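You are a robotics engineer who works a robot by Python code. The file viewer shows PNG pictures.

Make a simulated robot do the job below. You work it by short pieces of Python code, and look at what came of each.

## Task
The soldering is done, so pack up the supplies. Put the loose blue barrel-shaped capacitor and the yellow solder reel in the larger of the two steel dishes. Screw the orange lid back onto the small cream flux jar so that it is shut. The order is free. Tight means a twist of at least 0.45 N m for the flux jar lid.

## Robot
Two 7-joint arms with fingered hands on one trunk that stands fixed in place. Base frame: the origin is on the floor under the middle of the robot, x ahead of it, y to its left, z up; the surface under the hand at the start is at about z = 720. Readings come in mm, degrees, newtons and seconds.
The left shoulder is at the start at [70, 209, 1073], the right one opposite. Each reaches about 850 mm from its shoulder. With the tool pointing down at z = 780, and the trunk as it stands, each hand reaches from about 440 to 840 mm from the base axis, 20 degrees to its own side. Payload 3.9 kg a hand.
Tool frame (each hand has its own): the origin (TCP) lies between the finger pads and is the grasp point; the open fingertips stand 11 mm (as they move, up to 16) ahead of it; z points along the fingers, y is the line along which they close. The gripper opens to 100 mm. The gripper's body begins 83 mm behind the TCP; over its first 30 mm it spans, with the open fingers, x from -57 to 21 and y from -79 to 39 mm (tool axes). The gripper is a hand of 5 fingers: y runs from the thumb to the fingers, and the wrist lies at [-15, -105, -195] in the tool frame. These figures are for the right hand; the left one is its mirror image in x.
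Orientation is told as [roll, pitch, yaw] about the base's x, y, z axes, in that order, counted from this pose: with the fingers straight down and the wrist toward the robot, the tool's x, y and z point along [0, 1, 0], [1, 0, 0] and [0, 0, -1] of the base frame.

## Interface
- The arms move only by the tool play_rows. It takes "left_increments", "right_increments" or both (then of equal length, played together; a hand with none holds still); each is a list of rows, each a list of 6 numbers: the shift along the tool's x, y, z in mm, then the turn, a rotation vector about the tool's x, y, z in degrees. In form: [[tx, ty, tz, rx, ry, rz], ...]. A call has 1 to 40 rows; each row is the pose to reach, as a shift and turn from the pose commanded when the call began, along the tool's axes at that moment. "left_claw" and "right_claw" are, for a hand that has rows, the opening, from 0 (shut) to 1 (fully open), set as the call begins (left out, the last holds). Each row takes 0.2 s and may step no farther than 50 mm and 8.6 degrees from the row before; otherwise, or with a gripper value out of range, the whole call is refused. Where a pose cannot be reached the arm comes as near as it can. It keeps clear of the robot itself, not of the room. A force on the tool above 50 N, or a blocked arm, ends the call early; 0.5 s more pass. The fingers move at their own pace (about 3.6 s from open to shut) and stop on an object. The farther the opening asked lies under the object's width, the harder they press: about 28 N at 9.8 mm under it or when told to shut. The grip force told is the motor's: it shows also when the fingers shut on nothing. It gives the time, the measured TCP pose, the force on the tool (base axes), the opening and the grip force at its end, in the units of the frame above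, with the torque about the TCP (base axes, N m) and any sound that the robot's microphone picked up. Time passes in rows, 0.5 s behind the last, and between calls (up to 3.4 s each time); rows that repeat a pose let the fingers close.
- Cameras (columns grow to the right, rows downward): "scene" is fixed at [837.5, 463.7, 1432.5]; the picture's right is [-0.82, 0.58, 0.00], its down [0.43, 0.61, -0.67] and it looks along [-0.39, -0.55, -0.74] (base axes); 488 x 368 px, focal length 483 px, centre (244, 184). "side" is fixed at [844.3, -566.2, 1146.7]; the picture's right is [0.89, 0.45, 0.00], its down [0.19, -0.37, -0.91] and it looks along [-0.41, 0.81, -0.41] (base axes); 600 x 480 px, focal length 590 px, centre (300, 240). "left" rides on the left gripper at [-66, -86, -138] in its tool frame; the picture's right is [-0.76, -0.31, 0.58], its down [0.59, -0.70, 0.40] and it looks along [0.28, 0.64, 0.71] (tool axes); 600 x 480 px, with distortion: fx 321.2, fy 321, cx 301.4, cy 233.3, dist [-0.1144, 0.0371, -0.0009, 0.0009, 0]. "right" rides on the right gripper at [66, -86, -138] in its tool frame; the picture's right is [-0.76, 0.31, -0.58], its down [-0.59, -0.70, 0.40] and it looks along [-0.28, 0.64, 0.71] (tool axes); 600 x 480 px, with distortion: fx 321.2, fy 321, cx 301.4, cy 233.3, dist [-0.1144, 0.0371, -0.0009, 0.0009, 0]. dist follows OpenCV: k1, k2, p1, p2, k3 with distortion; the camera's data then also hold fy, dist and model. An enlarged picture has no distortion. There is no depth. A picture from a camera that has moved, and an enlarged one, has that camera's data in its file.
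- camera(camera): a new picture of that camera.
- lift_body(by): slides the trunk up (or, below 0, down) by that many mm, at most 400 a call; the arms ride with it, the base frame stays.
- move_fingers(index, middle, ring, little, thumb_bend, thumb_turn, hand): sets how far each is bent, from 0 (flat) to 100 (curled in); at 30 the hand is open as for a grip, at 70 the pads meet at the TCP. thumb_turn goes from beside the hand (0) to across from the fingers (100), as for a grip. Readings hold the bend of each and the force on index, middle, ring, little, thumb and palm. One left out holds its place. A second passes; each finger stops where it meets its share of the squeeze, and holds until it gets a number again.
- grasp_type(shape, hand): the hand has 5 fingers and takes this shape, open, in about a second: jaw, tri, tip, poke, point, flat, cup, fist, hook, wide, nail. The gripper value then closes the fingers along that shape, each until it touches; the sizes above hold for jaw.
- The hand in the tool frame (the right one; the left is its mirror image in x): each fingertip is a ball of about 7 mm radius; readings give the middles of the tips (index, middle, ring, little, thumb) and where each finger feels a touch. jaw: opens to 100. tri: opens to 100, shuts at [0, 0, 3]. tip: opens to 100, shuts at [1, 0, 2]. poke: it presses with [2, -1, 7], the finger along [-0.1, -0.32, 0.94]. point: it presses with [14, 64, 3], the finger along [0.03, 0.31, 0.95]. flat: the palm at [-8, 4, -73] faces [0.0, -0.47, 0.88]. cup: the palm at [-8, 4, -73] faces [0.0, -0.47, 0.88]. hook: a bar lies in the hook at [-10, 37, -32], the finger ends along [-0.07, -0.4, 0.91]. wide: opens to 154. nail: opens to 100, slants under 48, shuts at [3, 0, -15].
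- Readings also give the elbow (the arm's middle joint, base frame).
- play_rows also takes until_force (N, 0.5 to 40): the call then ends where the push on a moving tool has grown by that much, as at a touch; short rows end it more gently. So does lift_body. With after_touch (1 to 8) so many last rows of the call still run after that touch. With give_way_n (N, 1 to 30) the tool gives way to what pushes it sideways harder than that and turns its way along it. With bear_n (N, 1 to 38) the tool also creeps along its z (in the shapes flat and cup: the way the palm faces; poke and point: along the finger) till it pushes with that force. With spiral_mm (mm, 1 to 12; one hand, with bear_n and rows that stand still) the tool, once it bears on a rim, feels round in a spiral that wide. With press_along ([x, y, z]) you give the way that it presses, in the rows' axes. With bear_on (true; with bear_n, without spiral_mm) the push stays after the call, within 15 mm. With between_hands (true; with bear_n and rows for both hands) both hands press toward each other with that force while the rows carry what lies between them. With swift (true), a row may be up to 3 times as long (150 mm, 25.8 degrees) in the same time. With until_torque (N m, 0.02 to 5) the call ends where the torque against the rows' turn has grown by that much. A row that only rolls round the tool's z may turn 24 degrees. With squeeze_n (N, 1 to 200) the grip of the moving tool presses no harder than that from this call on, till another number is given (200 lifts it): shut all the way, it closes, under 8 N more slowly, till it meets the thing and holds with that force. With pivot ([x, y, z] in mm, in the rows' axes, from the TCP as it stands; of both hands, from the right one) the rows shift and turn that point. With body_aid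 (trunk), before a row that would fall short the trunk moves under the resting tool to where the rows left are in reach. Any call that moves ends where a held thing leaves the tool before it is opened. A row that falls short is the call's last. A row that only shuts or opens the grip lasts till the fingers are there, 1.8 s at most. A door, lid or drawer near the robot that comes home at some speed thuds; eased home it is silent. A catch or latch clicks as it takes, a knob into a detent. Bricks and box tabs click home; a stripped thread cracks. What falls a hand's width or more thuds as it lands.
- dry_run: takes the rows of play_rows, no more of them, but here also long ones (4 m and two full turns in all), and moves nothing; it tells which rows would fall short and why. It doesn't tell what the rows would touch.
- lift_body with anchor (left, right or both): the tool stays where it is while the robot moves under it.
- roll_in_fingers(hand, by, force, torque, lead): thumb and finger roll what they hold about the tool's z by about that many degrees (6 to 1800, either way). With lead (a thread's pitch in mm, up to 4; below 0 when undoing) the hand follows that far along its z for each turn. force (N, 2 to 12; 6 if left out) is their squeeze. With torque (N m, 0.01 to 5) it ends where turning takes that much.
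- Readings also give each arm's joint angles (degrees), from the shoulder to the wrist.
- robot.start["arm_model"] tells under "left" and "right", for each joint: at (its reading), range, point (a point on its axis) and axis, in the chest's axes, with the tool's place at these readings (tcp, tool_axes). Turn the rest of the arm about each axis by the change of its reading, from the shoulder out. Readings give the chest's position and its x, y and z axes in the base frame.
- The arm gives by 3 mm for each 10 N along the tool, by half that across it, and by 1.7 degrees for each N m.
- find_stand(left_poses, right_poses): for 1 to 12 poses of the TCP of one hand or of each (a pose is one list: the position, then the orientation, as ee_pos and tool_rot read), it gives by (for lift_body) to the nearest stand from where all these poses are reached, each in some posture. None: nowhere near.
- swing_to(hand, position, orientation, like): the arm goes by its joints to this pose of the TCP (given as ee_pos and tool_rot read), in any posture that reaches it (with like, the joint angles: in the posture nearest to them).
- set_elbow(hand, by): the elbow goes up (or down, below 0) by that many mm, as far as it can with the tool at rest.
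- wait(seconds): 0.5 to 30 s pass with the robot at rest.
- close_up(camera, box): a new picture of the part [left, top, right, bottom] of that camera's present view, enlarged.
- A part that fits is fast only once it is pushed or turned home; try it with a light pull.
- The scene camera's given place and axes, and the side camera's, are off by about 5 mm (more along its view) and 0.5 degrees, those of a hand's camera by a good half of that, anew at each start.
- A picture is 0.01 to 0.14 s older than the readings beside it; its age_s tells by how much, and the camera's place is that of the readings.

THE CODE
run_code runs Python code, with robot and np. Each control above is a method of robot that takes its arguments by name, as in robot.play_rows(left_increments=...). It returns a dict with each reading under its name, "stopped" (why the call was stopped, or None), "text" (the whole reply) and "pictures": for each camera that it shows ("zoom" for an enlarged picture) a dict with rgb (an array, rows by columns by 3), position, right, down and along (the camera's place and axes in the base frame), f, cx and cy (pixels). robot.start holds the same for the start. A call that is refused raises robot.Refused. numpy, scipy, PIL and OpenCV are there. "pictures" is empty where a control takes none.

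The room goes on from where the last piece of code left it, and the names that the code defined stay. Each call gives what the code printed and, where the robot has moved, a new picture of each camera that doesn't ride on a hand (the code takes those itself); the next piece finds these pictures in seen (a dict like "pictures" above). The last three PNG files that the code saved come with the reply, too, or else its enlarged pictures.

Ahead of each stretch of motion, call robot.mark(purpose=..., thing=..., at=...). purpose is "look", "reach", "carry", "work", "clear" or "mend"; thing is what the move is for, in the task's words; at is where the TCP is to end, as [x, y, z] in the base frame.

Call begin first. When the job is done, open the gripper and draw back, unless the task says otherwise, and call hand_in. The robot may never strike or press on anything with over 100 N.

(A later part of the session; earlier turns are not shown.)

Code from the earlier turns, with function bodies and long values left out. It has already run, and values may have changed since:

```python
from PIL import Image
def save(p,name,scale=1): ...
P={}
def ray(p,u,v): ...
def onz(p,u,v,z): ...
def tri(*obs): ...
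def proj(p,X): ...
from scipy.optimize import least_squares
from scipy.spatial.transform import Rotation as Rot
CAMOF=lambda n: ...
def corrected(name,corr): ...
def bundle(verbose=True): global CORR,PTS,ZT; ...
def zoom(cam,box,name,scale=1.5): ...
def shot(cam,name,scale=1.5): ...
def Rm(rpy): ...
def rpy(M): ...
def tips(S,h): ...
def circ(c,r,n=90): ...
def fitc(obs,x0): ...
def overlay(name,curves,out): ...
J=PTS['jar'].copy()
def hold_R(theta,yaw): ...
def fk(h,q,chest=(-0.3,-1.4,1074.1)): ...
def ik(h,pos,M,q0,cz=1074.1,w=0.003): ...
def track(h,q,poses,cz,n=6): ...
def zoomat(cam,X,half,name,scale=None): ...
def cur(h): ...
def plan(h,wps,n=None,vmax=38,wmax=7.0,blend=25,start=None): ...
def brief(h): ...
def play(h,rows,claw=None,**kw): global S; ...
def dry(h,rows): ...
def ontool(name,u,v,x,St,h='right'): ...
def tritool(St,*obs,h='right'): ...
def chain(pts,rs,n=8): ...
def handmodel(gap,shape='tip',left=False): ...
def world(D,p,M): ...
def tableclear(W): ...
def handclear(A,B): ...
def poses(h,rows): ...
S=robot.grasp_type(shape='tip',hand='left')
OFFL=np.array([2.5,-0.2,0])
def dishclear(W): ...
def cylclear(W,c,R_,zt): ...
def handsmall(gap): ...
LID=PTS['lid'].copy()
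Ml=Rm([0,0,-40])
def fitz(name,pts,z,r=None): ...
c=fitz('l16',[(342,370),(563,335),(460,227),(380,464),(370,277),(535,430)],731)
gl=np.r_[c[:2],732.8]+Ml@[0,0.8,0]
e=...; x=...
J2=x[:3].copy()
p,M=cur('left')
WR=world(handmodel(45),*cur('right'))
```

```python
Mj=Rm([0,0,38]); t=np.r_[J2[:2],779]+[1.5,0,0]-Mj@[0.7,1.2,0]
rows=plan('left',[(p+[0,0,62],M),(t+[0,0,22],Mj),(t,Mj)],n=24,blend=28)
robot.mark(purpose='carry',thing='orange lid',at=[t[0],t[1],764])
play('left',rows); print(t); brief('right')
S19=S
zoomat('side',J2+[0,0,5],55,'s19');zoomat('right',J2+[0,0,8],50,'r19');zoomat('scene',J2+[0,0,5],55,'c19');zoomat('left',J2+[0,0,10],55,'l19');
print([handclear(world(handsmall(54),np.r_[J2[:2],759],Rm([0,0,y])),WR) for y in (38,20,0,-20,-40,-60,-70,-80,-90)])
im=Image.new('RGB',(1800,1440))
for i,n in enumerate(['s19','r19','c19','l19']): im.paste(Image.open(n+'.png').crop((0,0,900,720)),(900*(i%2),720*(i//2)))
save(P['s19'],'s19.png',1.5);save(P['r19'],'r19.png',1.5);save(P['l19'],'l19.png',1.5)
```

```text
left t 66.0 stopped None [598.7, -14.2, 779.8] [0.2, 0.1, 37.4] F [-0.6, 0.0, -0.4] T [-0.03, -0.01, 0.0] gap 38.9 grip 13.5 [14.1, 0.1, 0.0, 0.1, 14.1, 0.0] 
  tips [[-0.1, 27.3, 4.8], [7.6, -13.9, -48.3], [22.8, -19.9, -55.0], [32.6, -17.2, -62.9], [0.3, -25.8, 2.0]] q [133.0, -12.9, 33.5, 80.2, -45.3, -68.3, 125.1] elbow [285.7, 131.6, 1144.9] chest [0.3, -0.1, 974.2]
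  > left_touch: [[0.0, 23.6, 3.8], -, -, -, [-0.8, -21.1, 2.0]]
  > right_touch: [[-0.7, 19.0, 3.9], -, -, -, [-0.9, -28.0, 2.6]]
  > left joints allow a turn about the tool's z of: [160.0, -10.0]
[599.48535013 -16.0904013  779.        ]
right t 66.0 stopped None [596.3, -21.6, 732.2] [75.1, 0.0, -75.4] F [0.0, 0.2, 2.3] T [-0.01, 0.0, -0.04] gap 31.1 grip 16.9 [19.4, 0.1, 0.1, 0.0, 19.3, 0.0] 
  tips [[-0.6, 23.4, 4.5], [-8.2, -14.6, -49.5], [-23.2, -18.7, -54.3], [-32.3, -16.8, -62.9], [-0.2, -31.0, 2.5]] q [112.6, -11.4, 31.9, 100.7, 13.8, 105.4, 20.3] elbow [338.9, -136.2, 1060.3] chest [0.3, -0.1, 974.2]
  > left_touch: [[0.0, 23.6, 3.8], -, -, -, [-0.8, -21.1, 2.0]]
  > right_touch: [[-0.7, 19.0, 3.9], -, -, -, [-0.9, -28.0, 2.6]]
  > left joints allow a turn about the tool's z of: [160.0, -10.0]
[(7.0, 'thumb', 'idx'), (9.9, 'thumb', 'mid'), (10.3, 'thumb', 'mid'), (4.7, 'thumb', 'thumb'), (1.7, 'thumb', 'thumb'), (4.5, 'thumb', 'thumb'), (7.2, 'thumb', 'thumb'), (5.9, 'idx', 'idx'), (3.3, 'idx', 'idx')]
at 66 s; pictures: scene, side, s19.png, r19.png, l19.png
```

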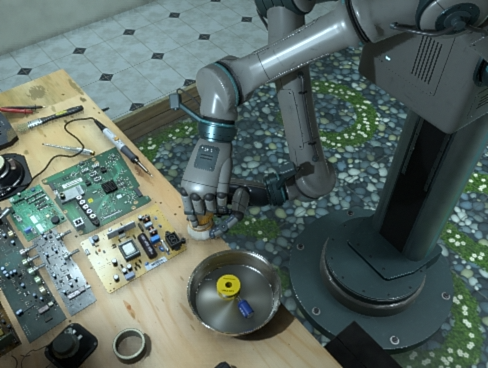

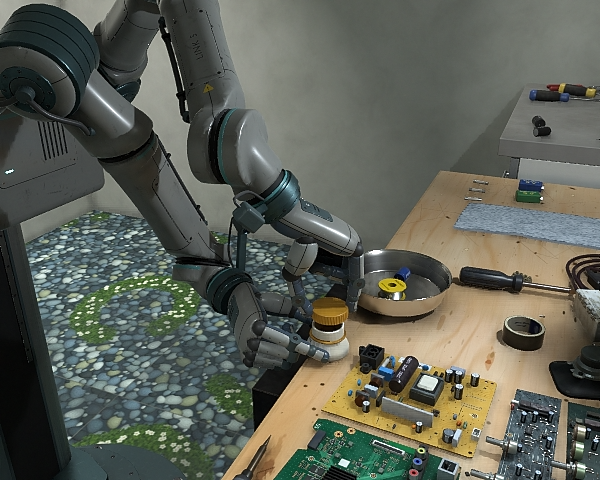

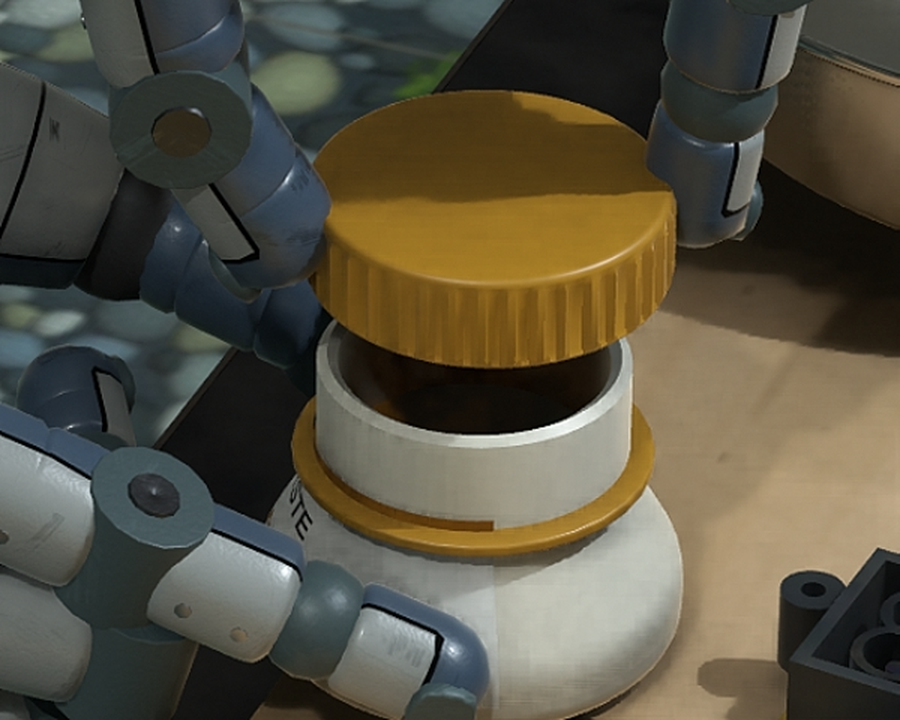

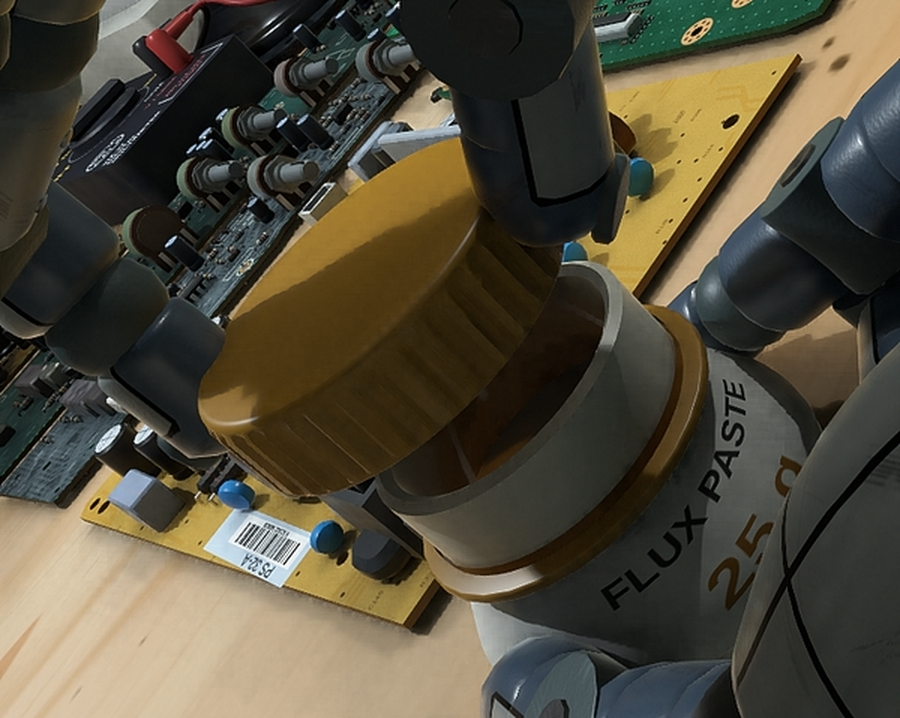

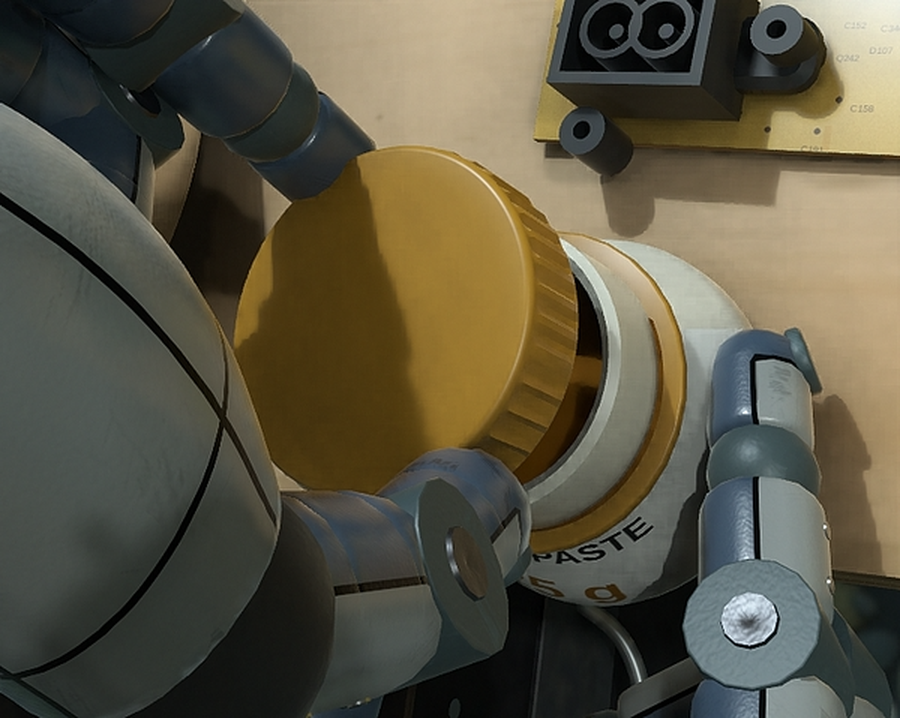

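```python
def ring(c,tx,ty,r,dz=0,n=720):
    Rr=Rot.from_rotvec([tx,ty,0],degrees=True).as_matrix(); return (circ([0,0,dz],r,n))@Rr.T+np.array(c)
def edgeres(name,curve,pts,shift=np.zeros(3)):
    q=proj(name,curve+shift); p_=P[name]; k=np.linalg.norm(curve.mean(0)-p_['position'])/(p_['f']*p_['scale']); out=[]
    for u,v in pts:
        i=min(np.argmin(np.linalg.norm(q-[u,v],axis=1)),len(q)-2); tt=q[i+1]-q[i]; tt/=np.linalg.norm(tt); d=np.array([u,v])-q[i]
        out.append((tt[0]*d[1]-tt[1]*d[0])*k)
    return out
neck={'s19':[(316,362),(633,362),(474,447),(380,431),(570,431)],'r19':[(376,485),(410,514),(500,480),(590,388),(624,305),(590,262)],'l19':[(565,240),(618,325),(621,380),(590,460),(540,500)]}
top={'s19':[(490,90),(400,101),(590,106),(330,140),(490,287),(400,273),(600,268)],'r19':[(199,405),(250,295),(330,209),(420,150),(240,434),(350,374),(440,280)],'l19':[(235,335),(258,245),(410,146),(531,300),(505,395),(300,480)]}
bot={'s19':[(490,367),(400,355),(600,348),(660,305),(335,320)],'r19':[(305,497),(400,460),(480,392),(540,313)],'l19':[(579,340),(560,420),(520,468),(565,255)]}
def res(x):
    sh={'s19':np.zeros(3),'r19':x[10:13],'l19':x[13:16]}; o=[]
    for n in neck:
        o+=edgeres(n,ring(x[0:3],x[3],x[4],19.15),neck[n],sh[n])
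        o+=edgeres(n,ring(x[5:8],x[8],x[9],21.7,-0.3),top[n],sh[n])
        o+=edgeres(n,ring(x[5:8],x[8],x[9],22.1,-11.1),bot[n],sh[n])
    return np.r_[o,(x[0:3]-J2)*0.7,x[10:16]*0.08]
f=least_squares(res,np.r_[J2,0,0,J2+[0,0,21],0,0,np.zeros(6)],diff_step=None)
print(f.x.round(2),np.abs(f.fun).max())
J3=f.x[:3];LD=f.x[5:8]
p,M=cur('left'); print('lid in tool',(LD+f.x[13:16]-p)@M)
overlay('c19',[ring(J3,0,0,19.15),ring(LD,*f.x[8:10],22,-11.1),ring(LD,*f.x[8:10],21.7,-.3)],'o1.png')
```

```text
[ 5.9805e+02 -1.5430e+01  7.5730e+02  1.2900e+00  3.1000e-01  5.9857e+02
 -1.2740e+01  7.8017e+02  1.1900e+00 -2.6000e-01  2.9100e+00 -2.6600e+00
  8.2000e-01  5.7000e-01 -1.2500e+00  3.2600e+00] 0.6771030684217508
lid in tool [-0.0870469   0.47619262 -3.62723082]
at 66 s; pictures: o1.png
```

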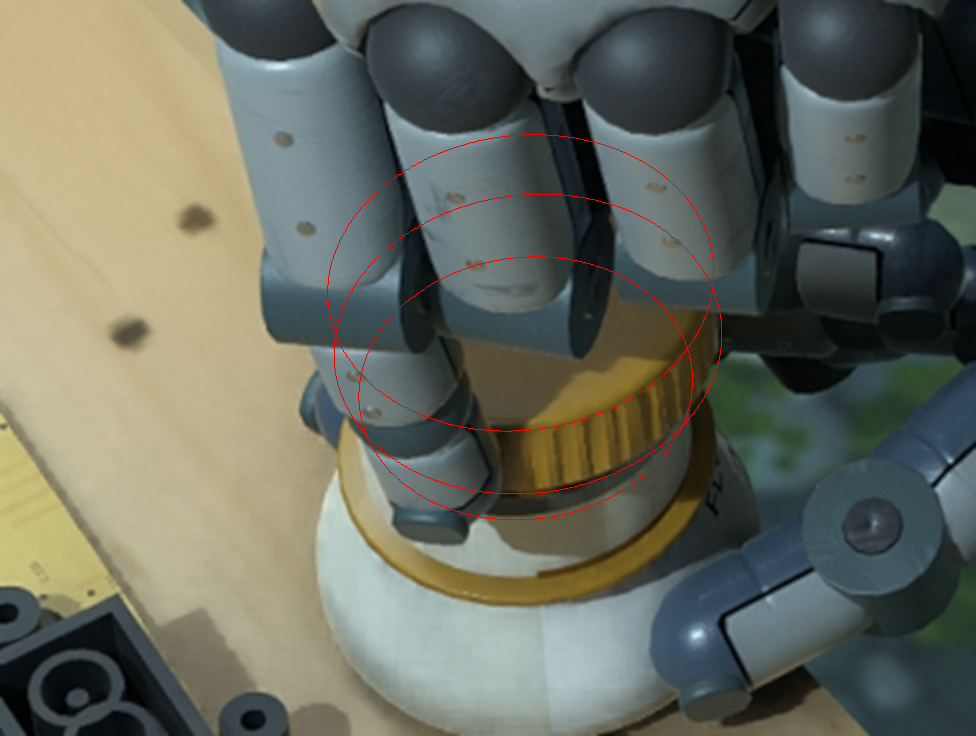

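```python
p,M=cur('left')
play('left',plan('left',[(p+[-0.4,-2.5,-9],M)],n=4))
zoomat('side',J2+[0,0,5],55,'s20');zoomat('right',J2+[0,0,8],50,'r20');zoomat('scene',J2+[0,0,5],55,'c20');
LD2=LD+cur('left')[0]-p; print(LD2-J3)
cl=[ring(J3,0,0,19.15),ring(LD2,*f.x[8:10],22.1,-11.1),ring(LD2,*f.x[8:10],21.7,-.3)]
overlay('s20',cl,'o1.png');overlay('c20',cl,'o2.png');overlay('r20',[c+f.x[10:13] for c in cl],'o3.png')
```

```text
left t 67.2 stopped None [597.9, -19.5, 772.1] [0.2, 0.1, 37.4] F [0.1, -0.3, 0.4] T [-0.03, -0.01, -0.03] gap 38.9 grip 13.7 [14.1, 0.1, 0.1, 0.1, 14.1, 0.0] 
  tips [[-0.1, 27.3, 4.8], [7.6, -13.9, -48.3], [22.8, -19.9, -55.0], [32.6, -17.2, -62.9], [0.3, -25.8, 2.0]] q [131.5, -12.8, 34.2, 79.9, -46.9, -68.8, 126.6] elbow [294.7, 129.4, 1137.9] chest [0.3, -0.1, 974.1]
  > left_touch: [[-0.3, 22.9, 2.8], -, -, -, [-0.3, -21.0, 2.5]]
  > right_touch: [[-0.7, 20.2, 3.8], -, -, -, [-0.5, -27.3, 3.5]]
  > left joints allow a turn about the tool's z of: [160.0, -10.0]
[-0.27991267 -2.60502734 15.16928476]
at 67 s; pictures: scene, side, o1.png, o2.png, o3.png
```

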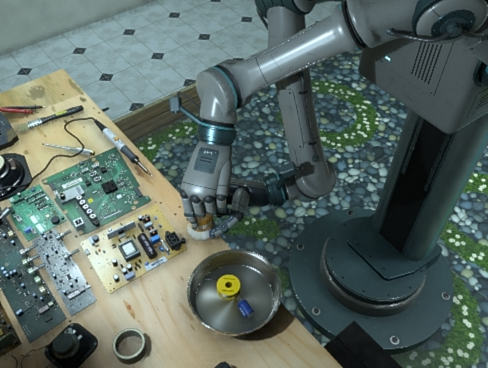

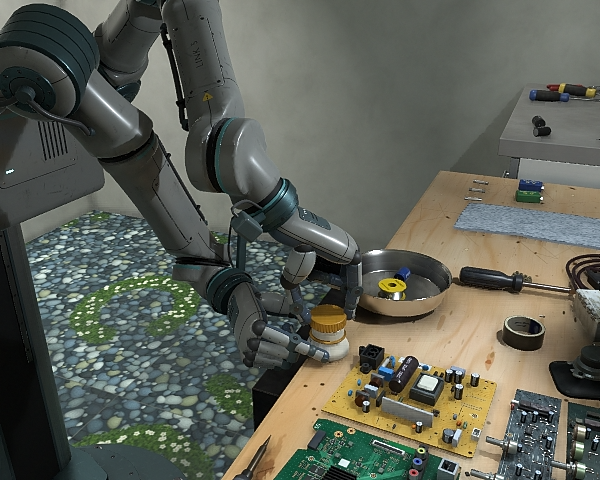

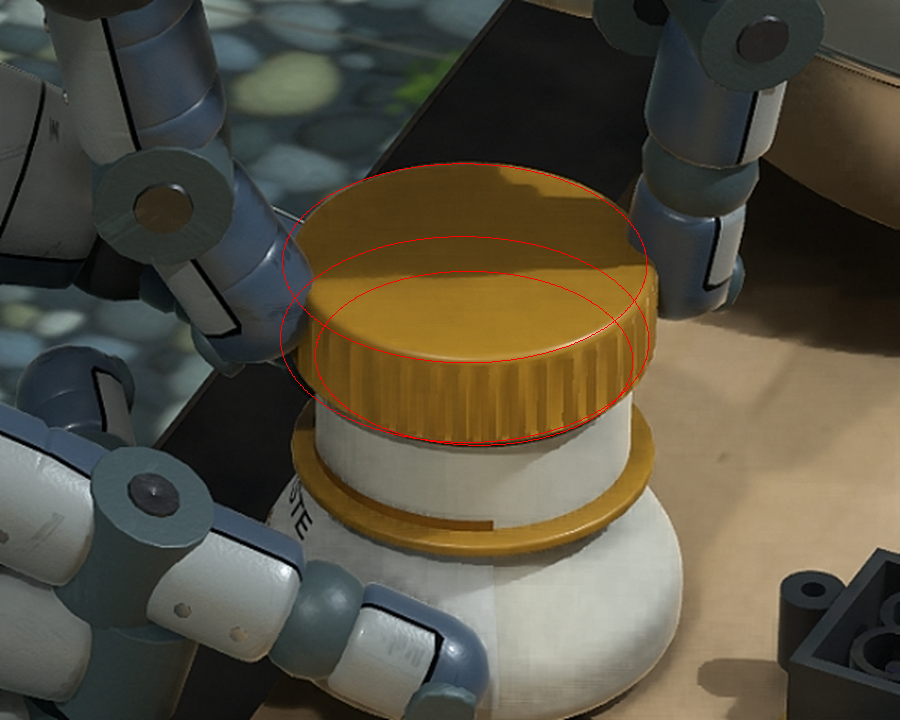

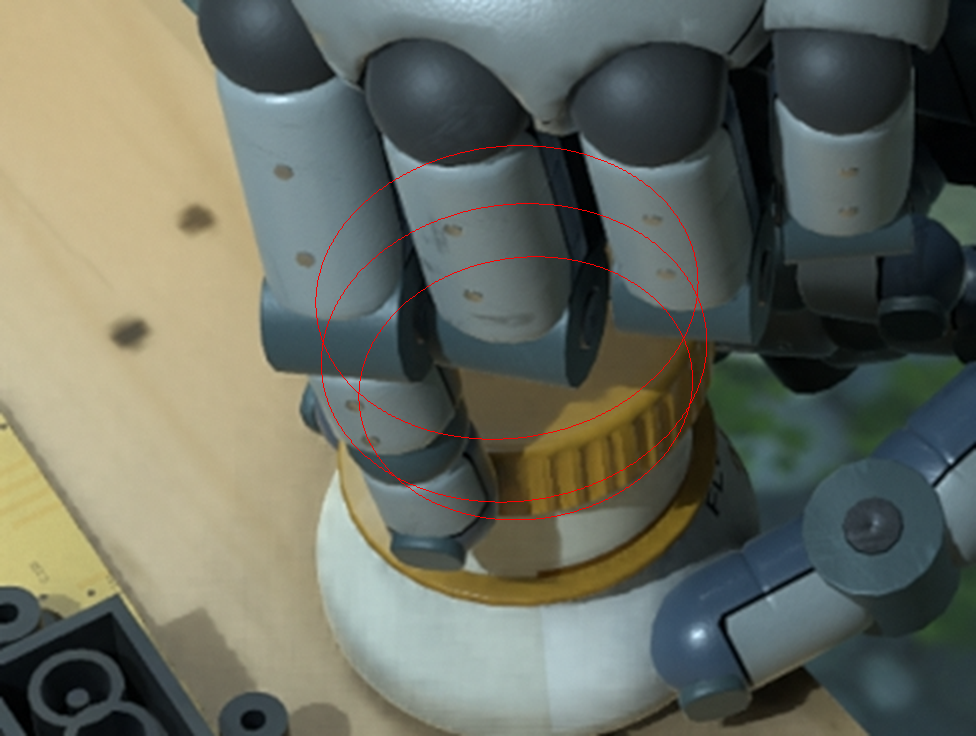

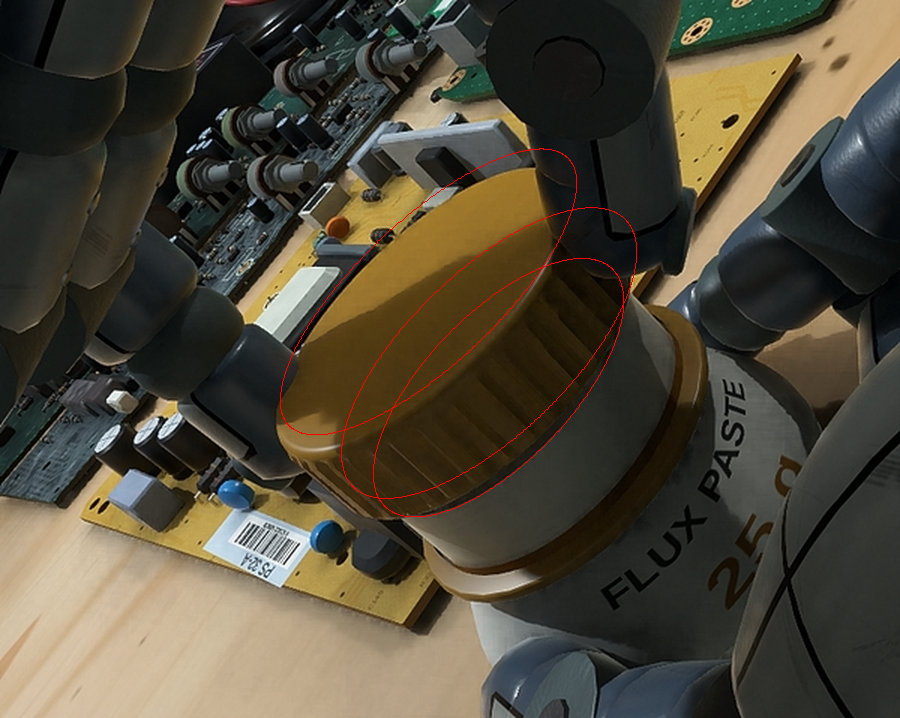

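```python
play('left',[[0,0,z,0,0,0] for z in (2.5,4.5,6.5,8.5,10.5,12.5,14)],until_force=6); brief('right')
def look(tag):
    zoomat('side',J2+[0,0,-5],55,'s'+tag);zoomat('right',J2+[0,0,-3],50,'r'+tag);zoomat('left',J2+[0,0,0],55,'l'+tag)
look('21')
```

```text
left t 69.2 stopped stopped in row 7 (left hand): the force on the tool changed by as much as was asked; the commanded pose now lies on the row's line, as far along as the tool got [598.9, -18.4, 763.8] [0.2, -0.1, 37.3] F [-0.5, 0.0, 1.0] T [-0.01, 0.0, -0.02] gap 38.9 grip 14.2 [14.7, 0.0, 0.0, 0.0, 14.7, 0.0] 
  tips [[-0.1, 27.3, 4.8], [7.6, -13.9, -48.3], [22.8, -19.9, -55.0], [32.6, -17.2, -62.9], [0.7, -24.0, 3.3]] q [130.9, -13.6, 33.3, 80.0, -47.6, -67.3, 127.0] elbow [295.1, 126.6, 1136.2] chest [0.1, -0.1, 974.0]
  > left_touch: [[-0.8, 22.8, 3.7], -, -, -, [-0.9, -19.8, 2.2]]
  > right_touch: [[-1.1, 20.0, 4.2], -, -, -, [-2.2, -27.6, 2.6]]
  > left joints allow a turn about the tool's z of: [160.0, -10.0]
  > stopped in row 7 (left hand): the force on the tool changed by as much as was asked; the commanded pose now lies on the row's line, as far along as the tool got
right t 69.2 stopped stopped in row 7 (left hand): the force on the tool changed by as much as was asked; the commanded pose now lies on the row's line, as far along as the tool got [596.3, -21.6, 732.3] [75.1, 0.1, -75.4] F [-0.9, -0.6, 2.0] T [0.04, -0.01, 0.01] gap 31.1 grip 16.9 [19.2, 0.0, 0.0, 0.0, 19.4, 0.0] 
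  tips [[-0.6, 23.4, 4.5], [-8.2, -14.6, -49.5], [-23.2, -18.7, -54.3], [-32.3, -16.8, -62.9], [-0.2, -31.0, 2.5]] q [112.6, -11.4, 32.0, 100.7, 13.7, 105.4, 20.4] elbow [337.8, -136.3, 1056.9] chest [0.1, -0.1, 974.0]
  > left_touch: [[-0.8, 22.8, 3.7], -, -, -, [-0.9, -19.8, 2.2]]
  > right_touch: [[-1.1, 20.0, 4.2], -, -, -, [-2.2, -27.6, 2.6]]
  > left joints allow a turn about the tool's z of: [160.0, -10.0]
  > stopped in row 7 (left hand): the force on the tool changed by as much as was asked; the commanded pose now lies on the row's line, as far along as the tool got
at 69 s; pictures: scene, side, s21.png, r21.png, l21.png
```

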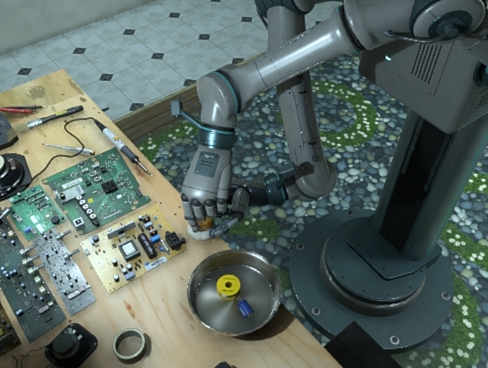

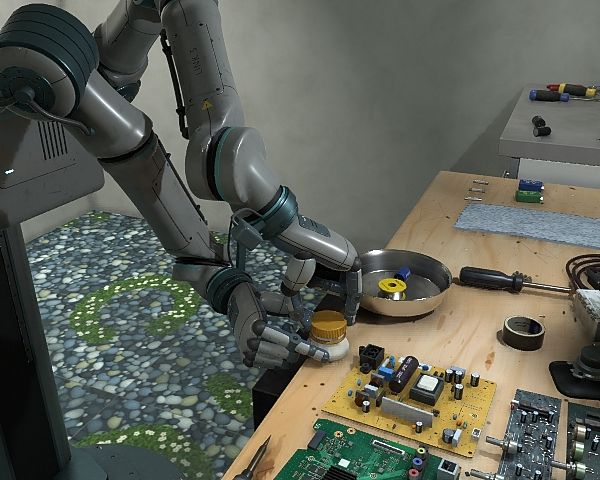

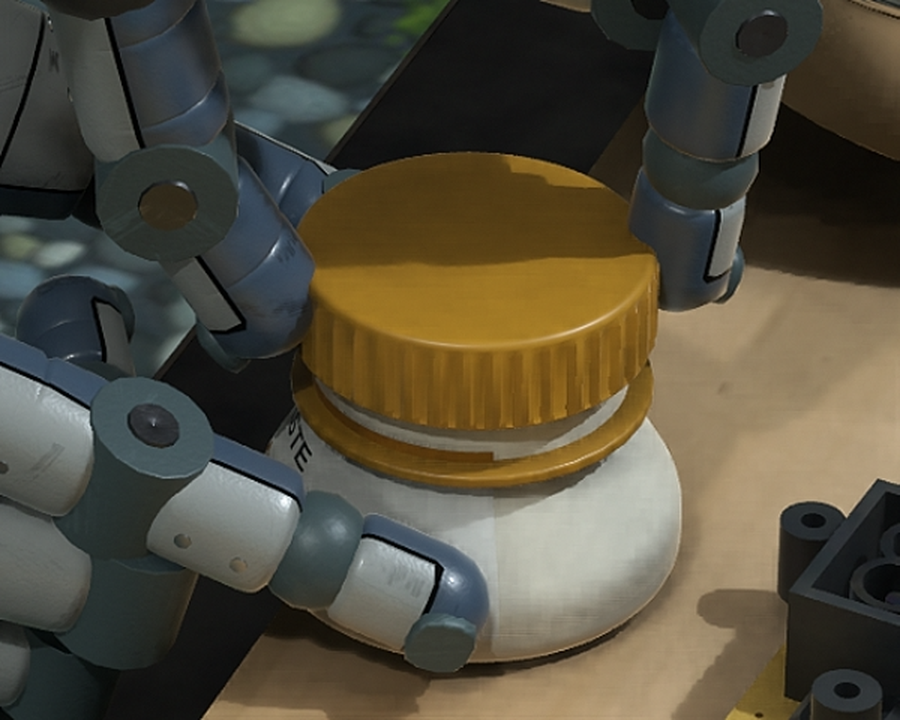

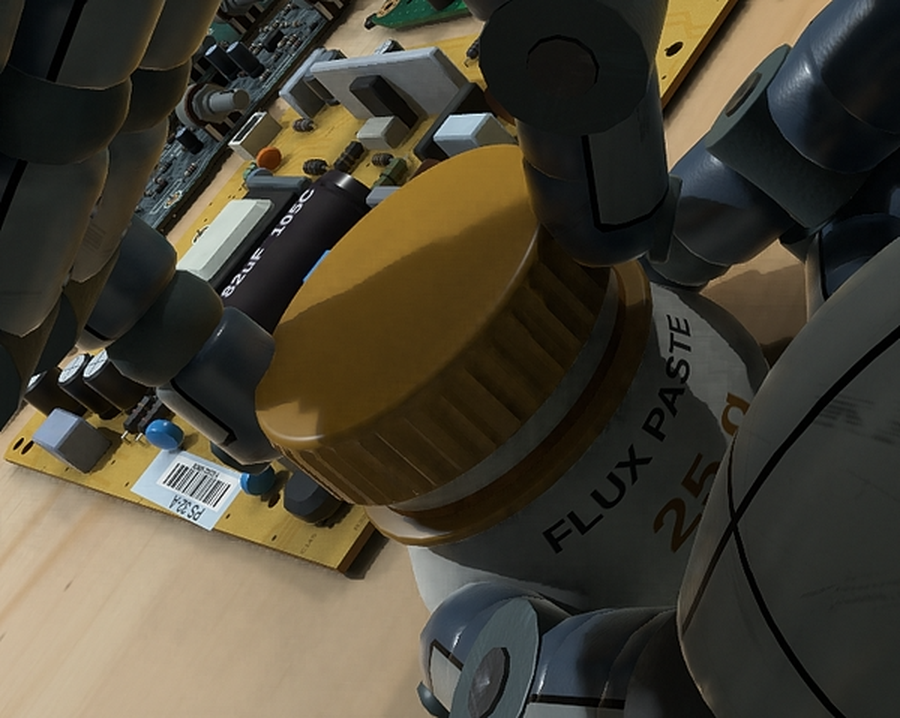

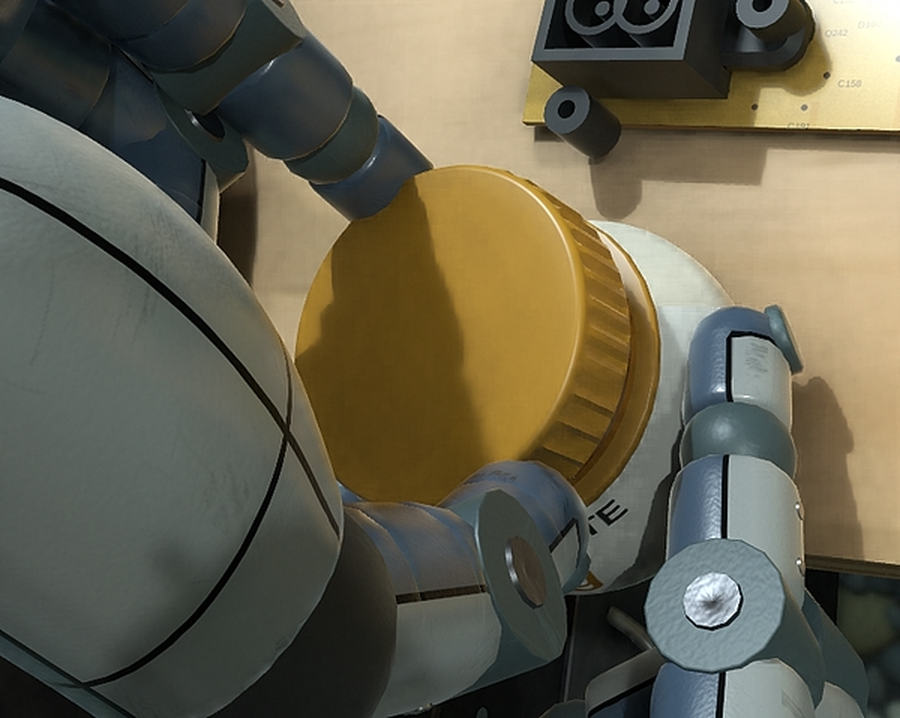

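```python
def turnrows(total,n):
    t=np.arange(1,n+1)/n; v=np.minimum(1,np.minimum(np.arange(1,n+1),np.arange(n,0,-1))/2.5); a=np.cumsum(v)/v.sum()*total
    return [[0,0,0,0,0,float(x)] for x in a]
rows=turnrows(120,13); r=dry('left',rows)
robot.mark(purpose='work',thing='orange lid',at=[598.5,-17,762])
PIV=[-0.4,0.8,0]
if 'every row' in r['text']:
    play('left',rows,bear_n=5,until_torque=0.4,pivot=PIV); brief('right')
look('22')
```

```text
dry 13 every row is in reach
left fingertips at the last pose, as now bent (base frame): [[603.0, -44.0, 758.0], [605.0, -1.0, 811.0], [619.0, 5.0, 817.0], [629.0, 4.0, 825.0], [596.0, 7.0, 759.0]]
left t 72.2 stopped None [600.1, -15.7, 760.9] [0.0, -0.2, -81.9] F [-0.4, 1.3, 5.0] T [-0.02, 0.02, 0.04] gap 37.4 grip 14.1 [13.7, 0.1, 0.1, 0.1, 14.6, 0.0] 
  tips [[-0.1, 27.3, 4.8], [7.6, -13.9, -48.3], [22.8, -19.9, -55.0], [32.6, -17.2, -62.9], [0.7, -24.0, 3.3]] q [97.3, 24.9, 75.3, 71.0, -35.7, -62.7, -31.4] elbow [345.1, 301.7, 999.6] chest [0.0, -0.1, 974.1]
  > left_touch: [[-0.3, 23.5, 3.2], -, -, -, [-1.1, -20.5, 1.8]]
  > right_touch: [[0.1, 19.7, 3.7], -, -, -, [-1.6, -26.6, 2.7]]
  > left joints allow a turn about the tool's z of: [40.0, -100.0]
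right t 72.2 stopped None [597.4, -21.8, 734.2] [75.1, 0.0, -75.4] F [0.1, -1.7, 1.3] T [0.02, -0.02, -0.07] gap 31.1 grip 17.0 [19.3, 0.0, 0.0, 0.0, 18.2, 0.0] 
  tips [[-0.6, 23.4, 4.5], [-8.2, -14.6, -49.5], [-23.2, -18.7, -54.3], [-32.3, -16.8, -62.9], [-0.2, -31.0, 2.5]] q [112.6, -11.4, 32.0, 100.6, 13.8, 105.4, 20.3] elbow [340.3, -134.4, 1058.4] chest [0.0, -0.1, 974.1]
  > left_touch: [[-0.3, 23.5, 3.2], -, -, -, [-1.1, -20.5, 1.8]]
  > right_touch: [[0.1, 19.7, 3.7], -, -, -, [-1.6, -26.6, 2.7]]
  > left joints allow a turn about the tool's z of: [40.0, -100.0]
at 72 s; pictures: scene, side, s22.png, r22.png, l22.png
```

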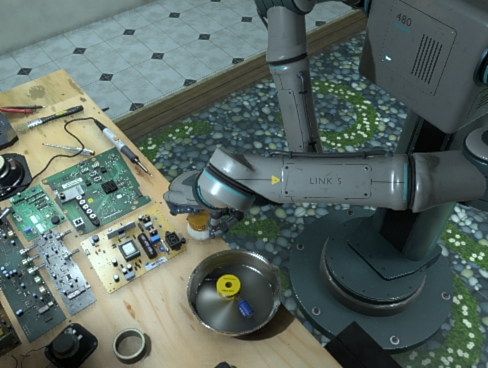

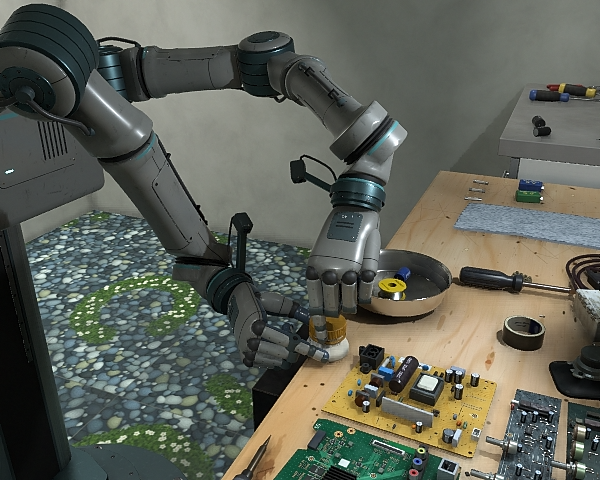

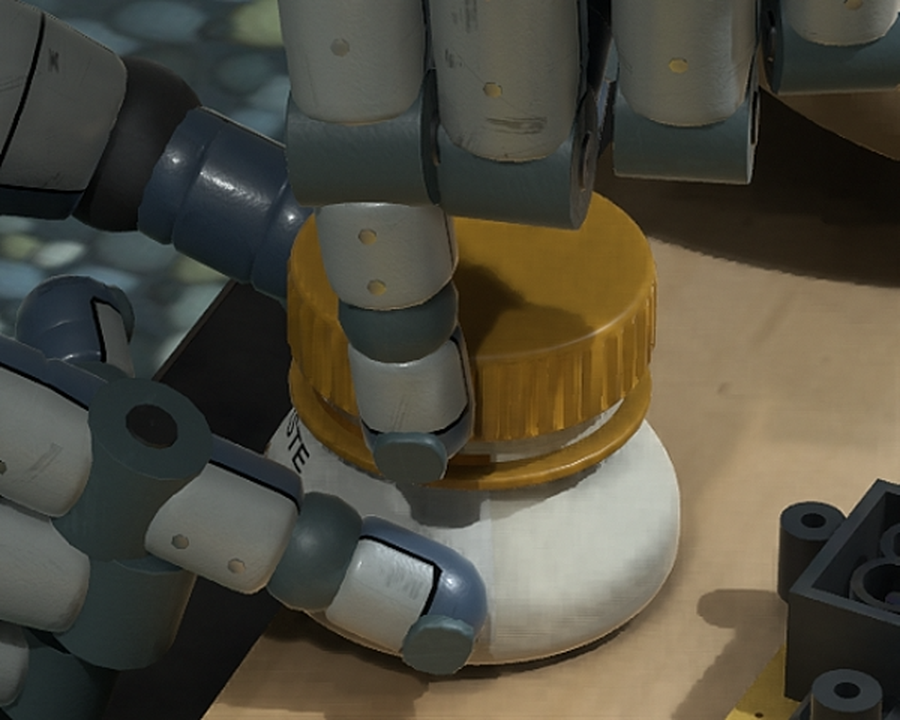

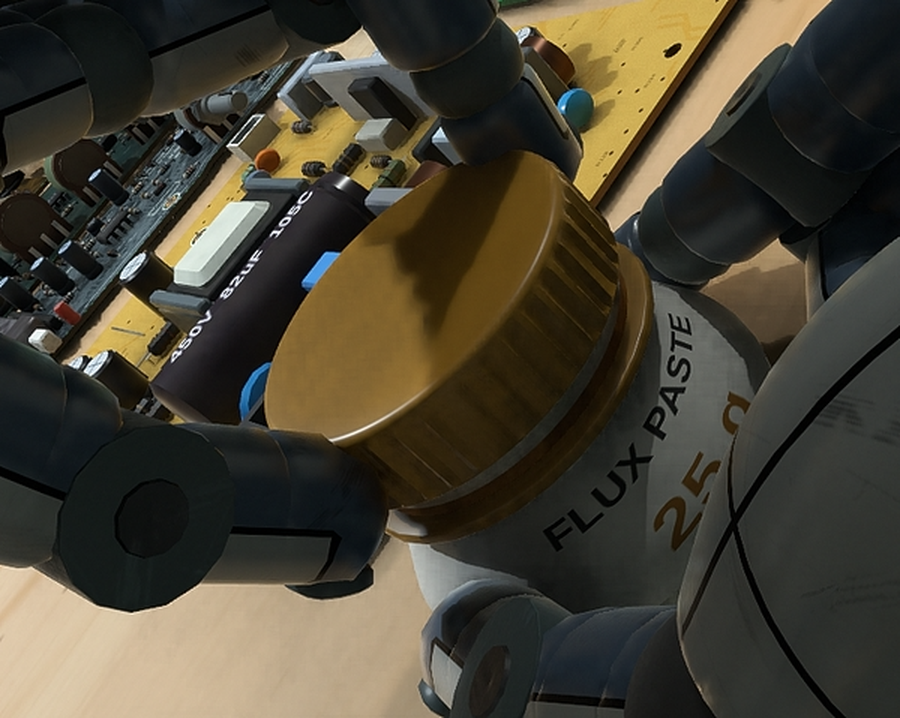

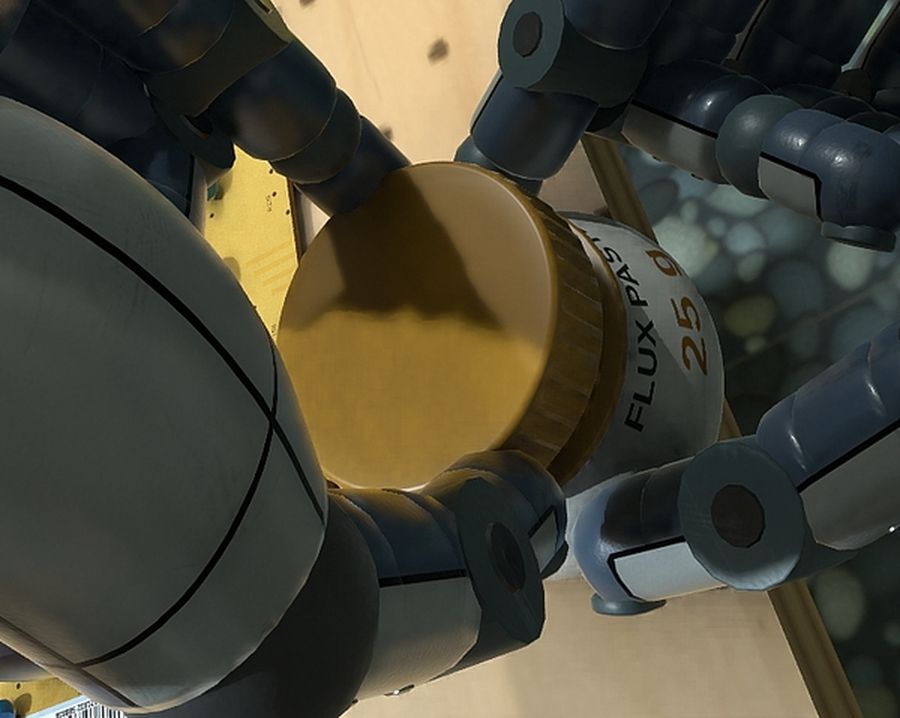

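```python
def windback(total,n=10):
    rows=[[0]*6,[0,0,-1.2,0,0,0],[0,0,-2,0,0,0]]
    tr_=turnrows(-total,n)
    for i,r_ in enumerate(tr_):
        r_[2]=-3.5 if i<n-2 else (-2.2 if i==n-2 else -1.0)
    play('left',rows+tr_,claw=0.53,pivot=PIV)
windback(120)
look('23')
```

```text
left t 76.3 stopped None [599.5, -18.3, 760.6] [0.2, 0.2, 37.7] F [0.9, -0.2, -0.3] T [0.02, 0.01, 0.0] gap 55.1 grip 0.1 [0.0, 0.0, 0.1, 0.0, 0.0, 0.0] 
  tips [[0.0, 34.1, 4.0], [9.2, -11.8, -33.3], [23.3, -16.9, -41.3], [33.1, -16.4, -49.1], [-0.6, -34.8, 3.7]] q [130.4, -13.7, 33.1, 79.5, -47.4, -67.4, 127.1] elbow [296.3, 128.6, 1134.5] chest [0.2, -0.2, 974.0]
  > right_touch: [[-0.4, 20.1, 4.1], -, -, -, [-1.9, -27.5, 3.3]]
  > left joints allow a turn about the tool's z of: [160.0, -10.0]
at 76 s; pictures: scene, side, s23.png, r23.png, l23.png
```

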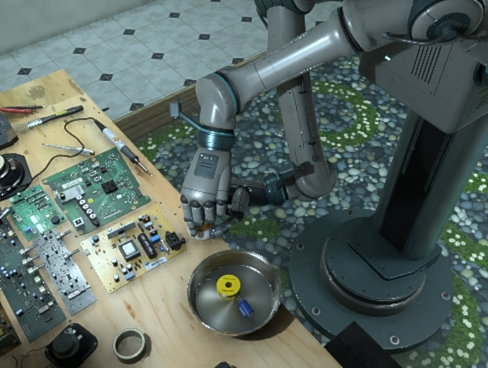

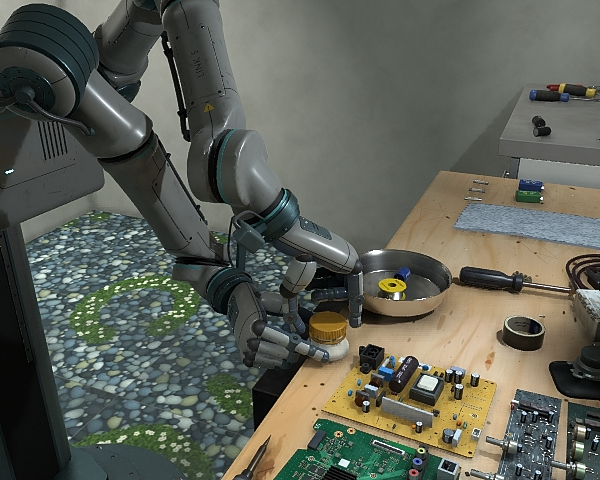

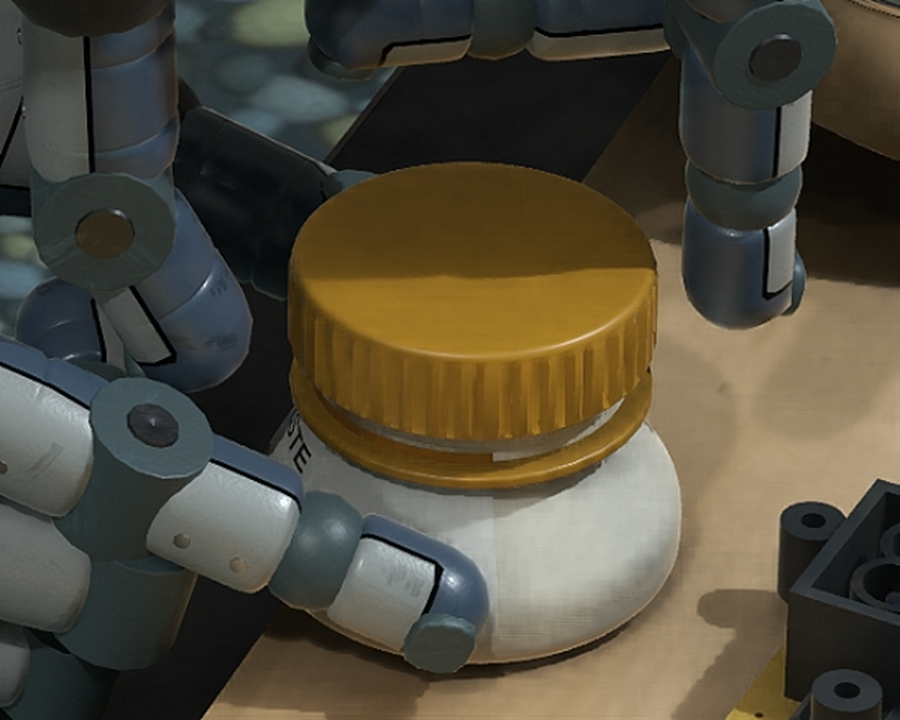

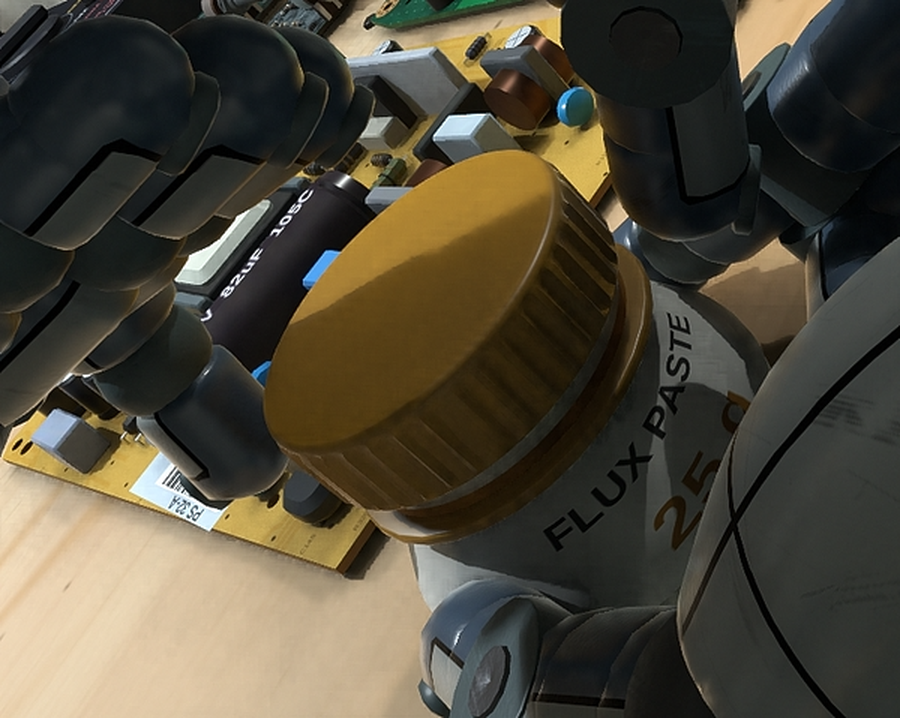

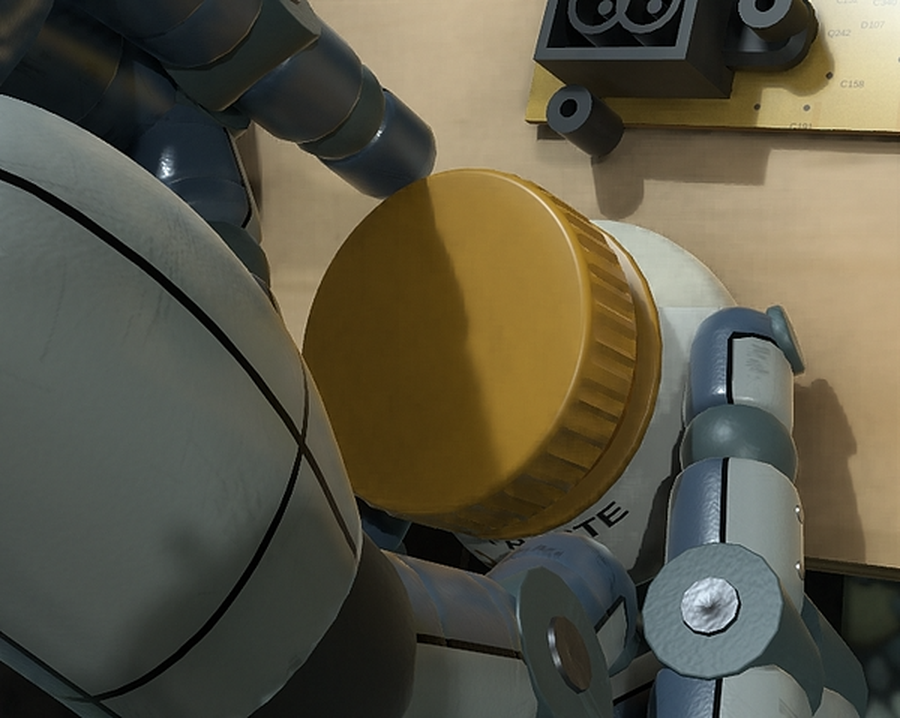

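```python
play('left',[[0]*6]*2,claw=0.25,squeeze_n=22)
if min(S['left_finger forces'][0],S['left_finger forces'][4])>4:
    play('left',turnrows(120,14),bear_n=5,until_torque=0.4,pivot=PIV); brief('right')
look('24')
```

```text
left t 77.8 stopped None [601.3, -15.7, 760.4] [0.1, 0.0, 37.8] F [2.7, 1.2, -0.1] T [0.01, 0.0, 0.01] gap 29.9 grip 17.8 [22.9, 0.0, 0.0, 0.0, 19.6, 0.1] 
  tips [[-0.5, 22.1, 4.2], [7.9, -14.5, -42.1], [23.2, -18.6, -48.8], [30.8, -18.1, -58.3], [-0.4, -29.4, 2.8]] q [130.3, -13.8, 32.9, 79.4, -47.4, -67.3, 127.2] elbow [295.7, 123.0, 1131.8] chest [0.2, -0.1, 974.0]
  > left_touch: [[-0.2, 18.7, 1.4], -, -, -, [-0.1, -24.6, 1.8]]
  > right_touch: [[-1.2, 20.5, 4.2], -, -, -, [-0.7, -26.8, 2.8]]
  > left joints allow a turn about the tool's z of: [160.0, -10.0]
left t 81.1 stopped None [600.7, -17.8, 756.1] [0.0, 0.0, -82.1] F [-2.0, -1.6, 6.8] T [0.05, 0.0, 0.04] gap 31.8 grip 20.2 [22.1, 0.0, 0.1, 0.1, 20.5, 0.0] 
  tips [[-0.3, 21.0, 4.2], [7.9, -15.4, -49.1], [23.9, -19.2, -54.7], [32.3, -17.1, -63.4], [0.2, -29.8, 3.1]] q [97.0, 24.4, 75.1, 70.6, -35.9, -62.4, -31.5] elbow [342.0, 304.0, 999.3] chest [-0.7, -0.7, 972.9]
  > left_touch: [[0.1, 18.1, 2.0], -, -, -, [0.3, -24.1, 1.4]]
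  > right_touch: [[0.3, 17.8, 4.1], -, -, -, [-2.2, -27.8, 3.1]]
  > left joints allow a turn about the tool's z of: [40.0, -100.0]
right t 81.1 stopped None [597.4, -19.9, 733.5] [74.8, 0.1, -75.2] F [-0.3, 2.5, -0.9] T [0.03, 0.03, 0.0] gap 32.6 grip 17.3 [15.5, 0.0, 0.0, 0.1, 18.3, 0.1] 
  tips [[1.7, 22.0, 4.3], [-8.2, -17.1, -49.4], [-23.2, -18.7, -54.3], [-32.3, -16.8, -62.9], [0.4, -32.0, 3.4]] q [112.5, -11.5, 32.0, 100.5, 13.8, 105.4, 20.2] elbow [338.2, -135.4, 1059.1] chest [-0.7, -0.7, 972.9]
  > left_touch: [[0.1, 18.1, 2.0], -, -, -, [0.3, -24.1, 1.4]]
  > right_touch: [[0.3, 17.8, 4.1], -, -, -, [-2.2, -27.8, 3.1]]
  > left joints allow a turn about the tool's z of: [40.0, -100.0]
at 81 s; pictures: scene, side, s24.png, r24.png, l24.png
```

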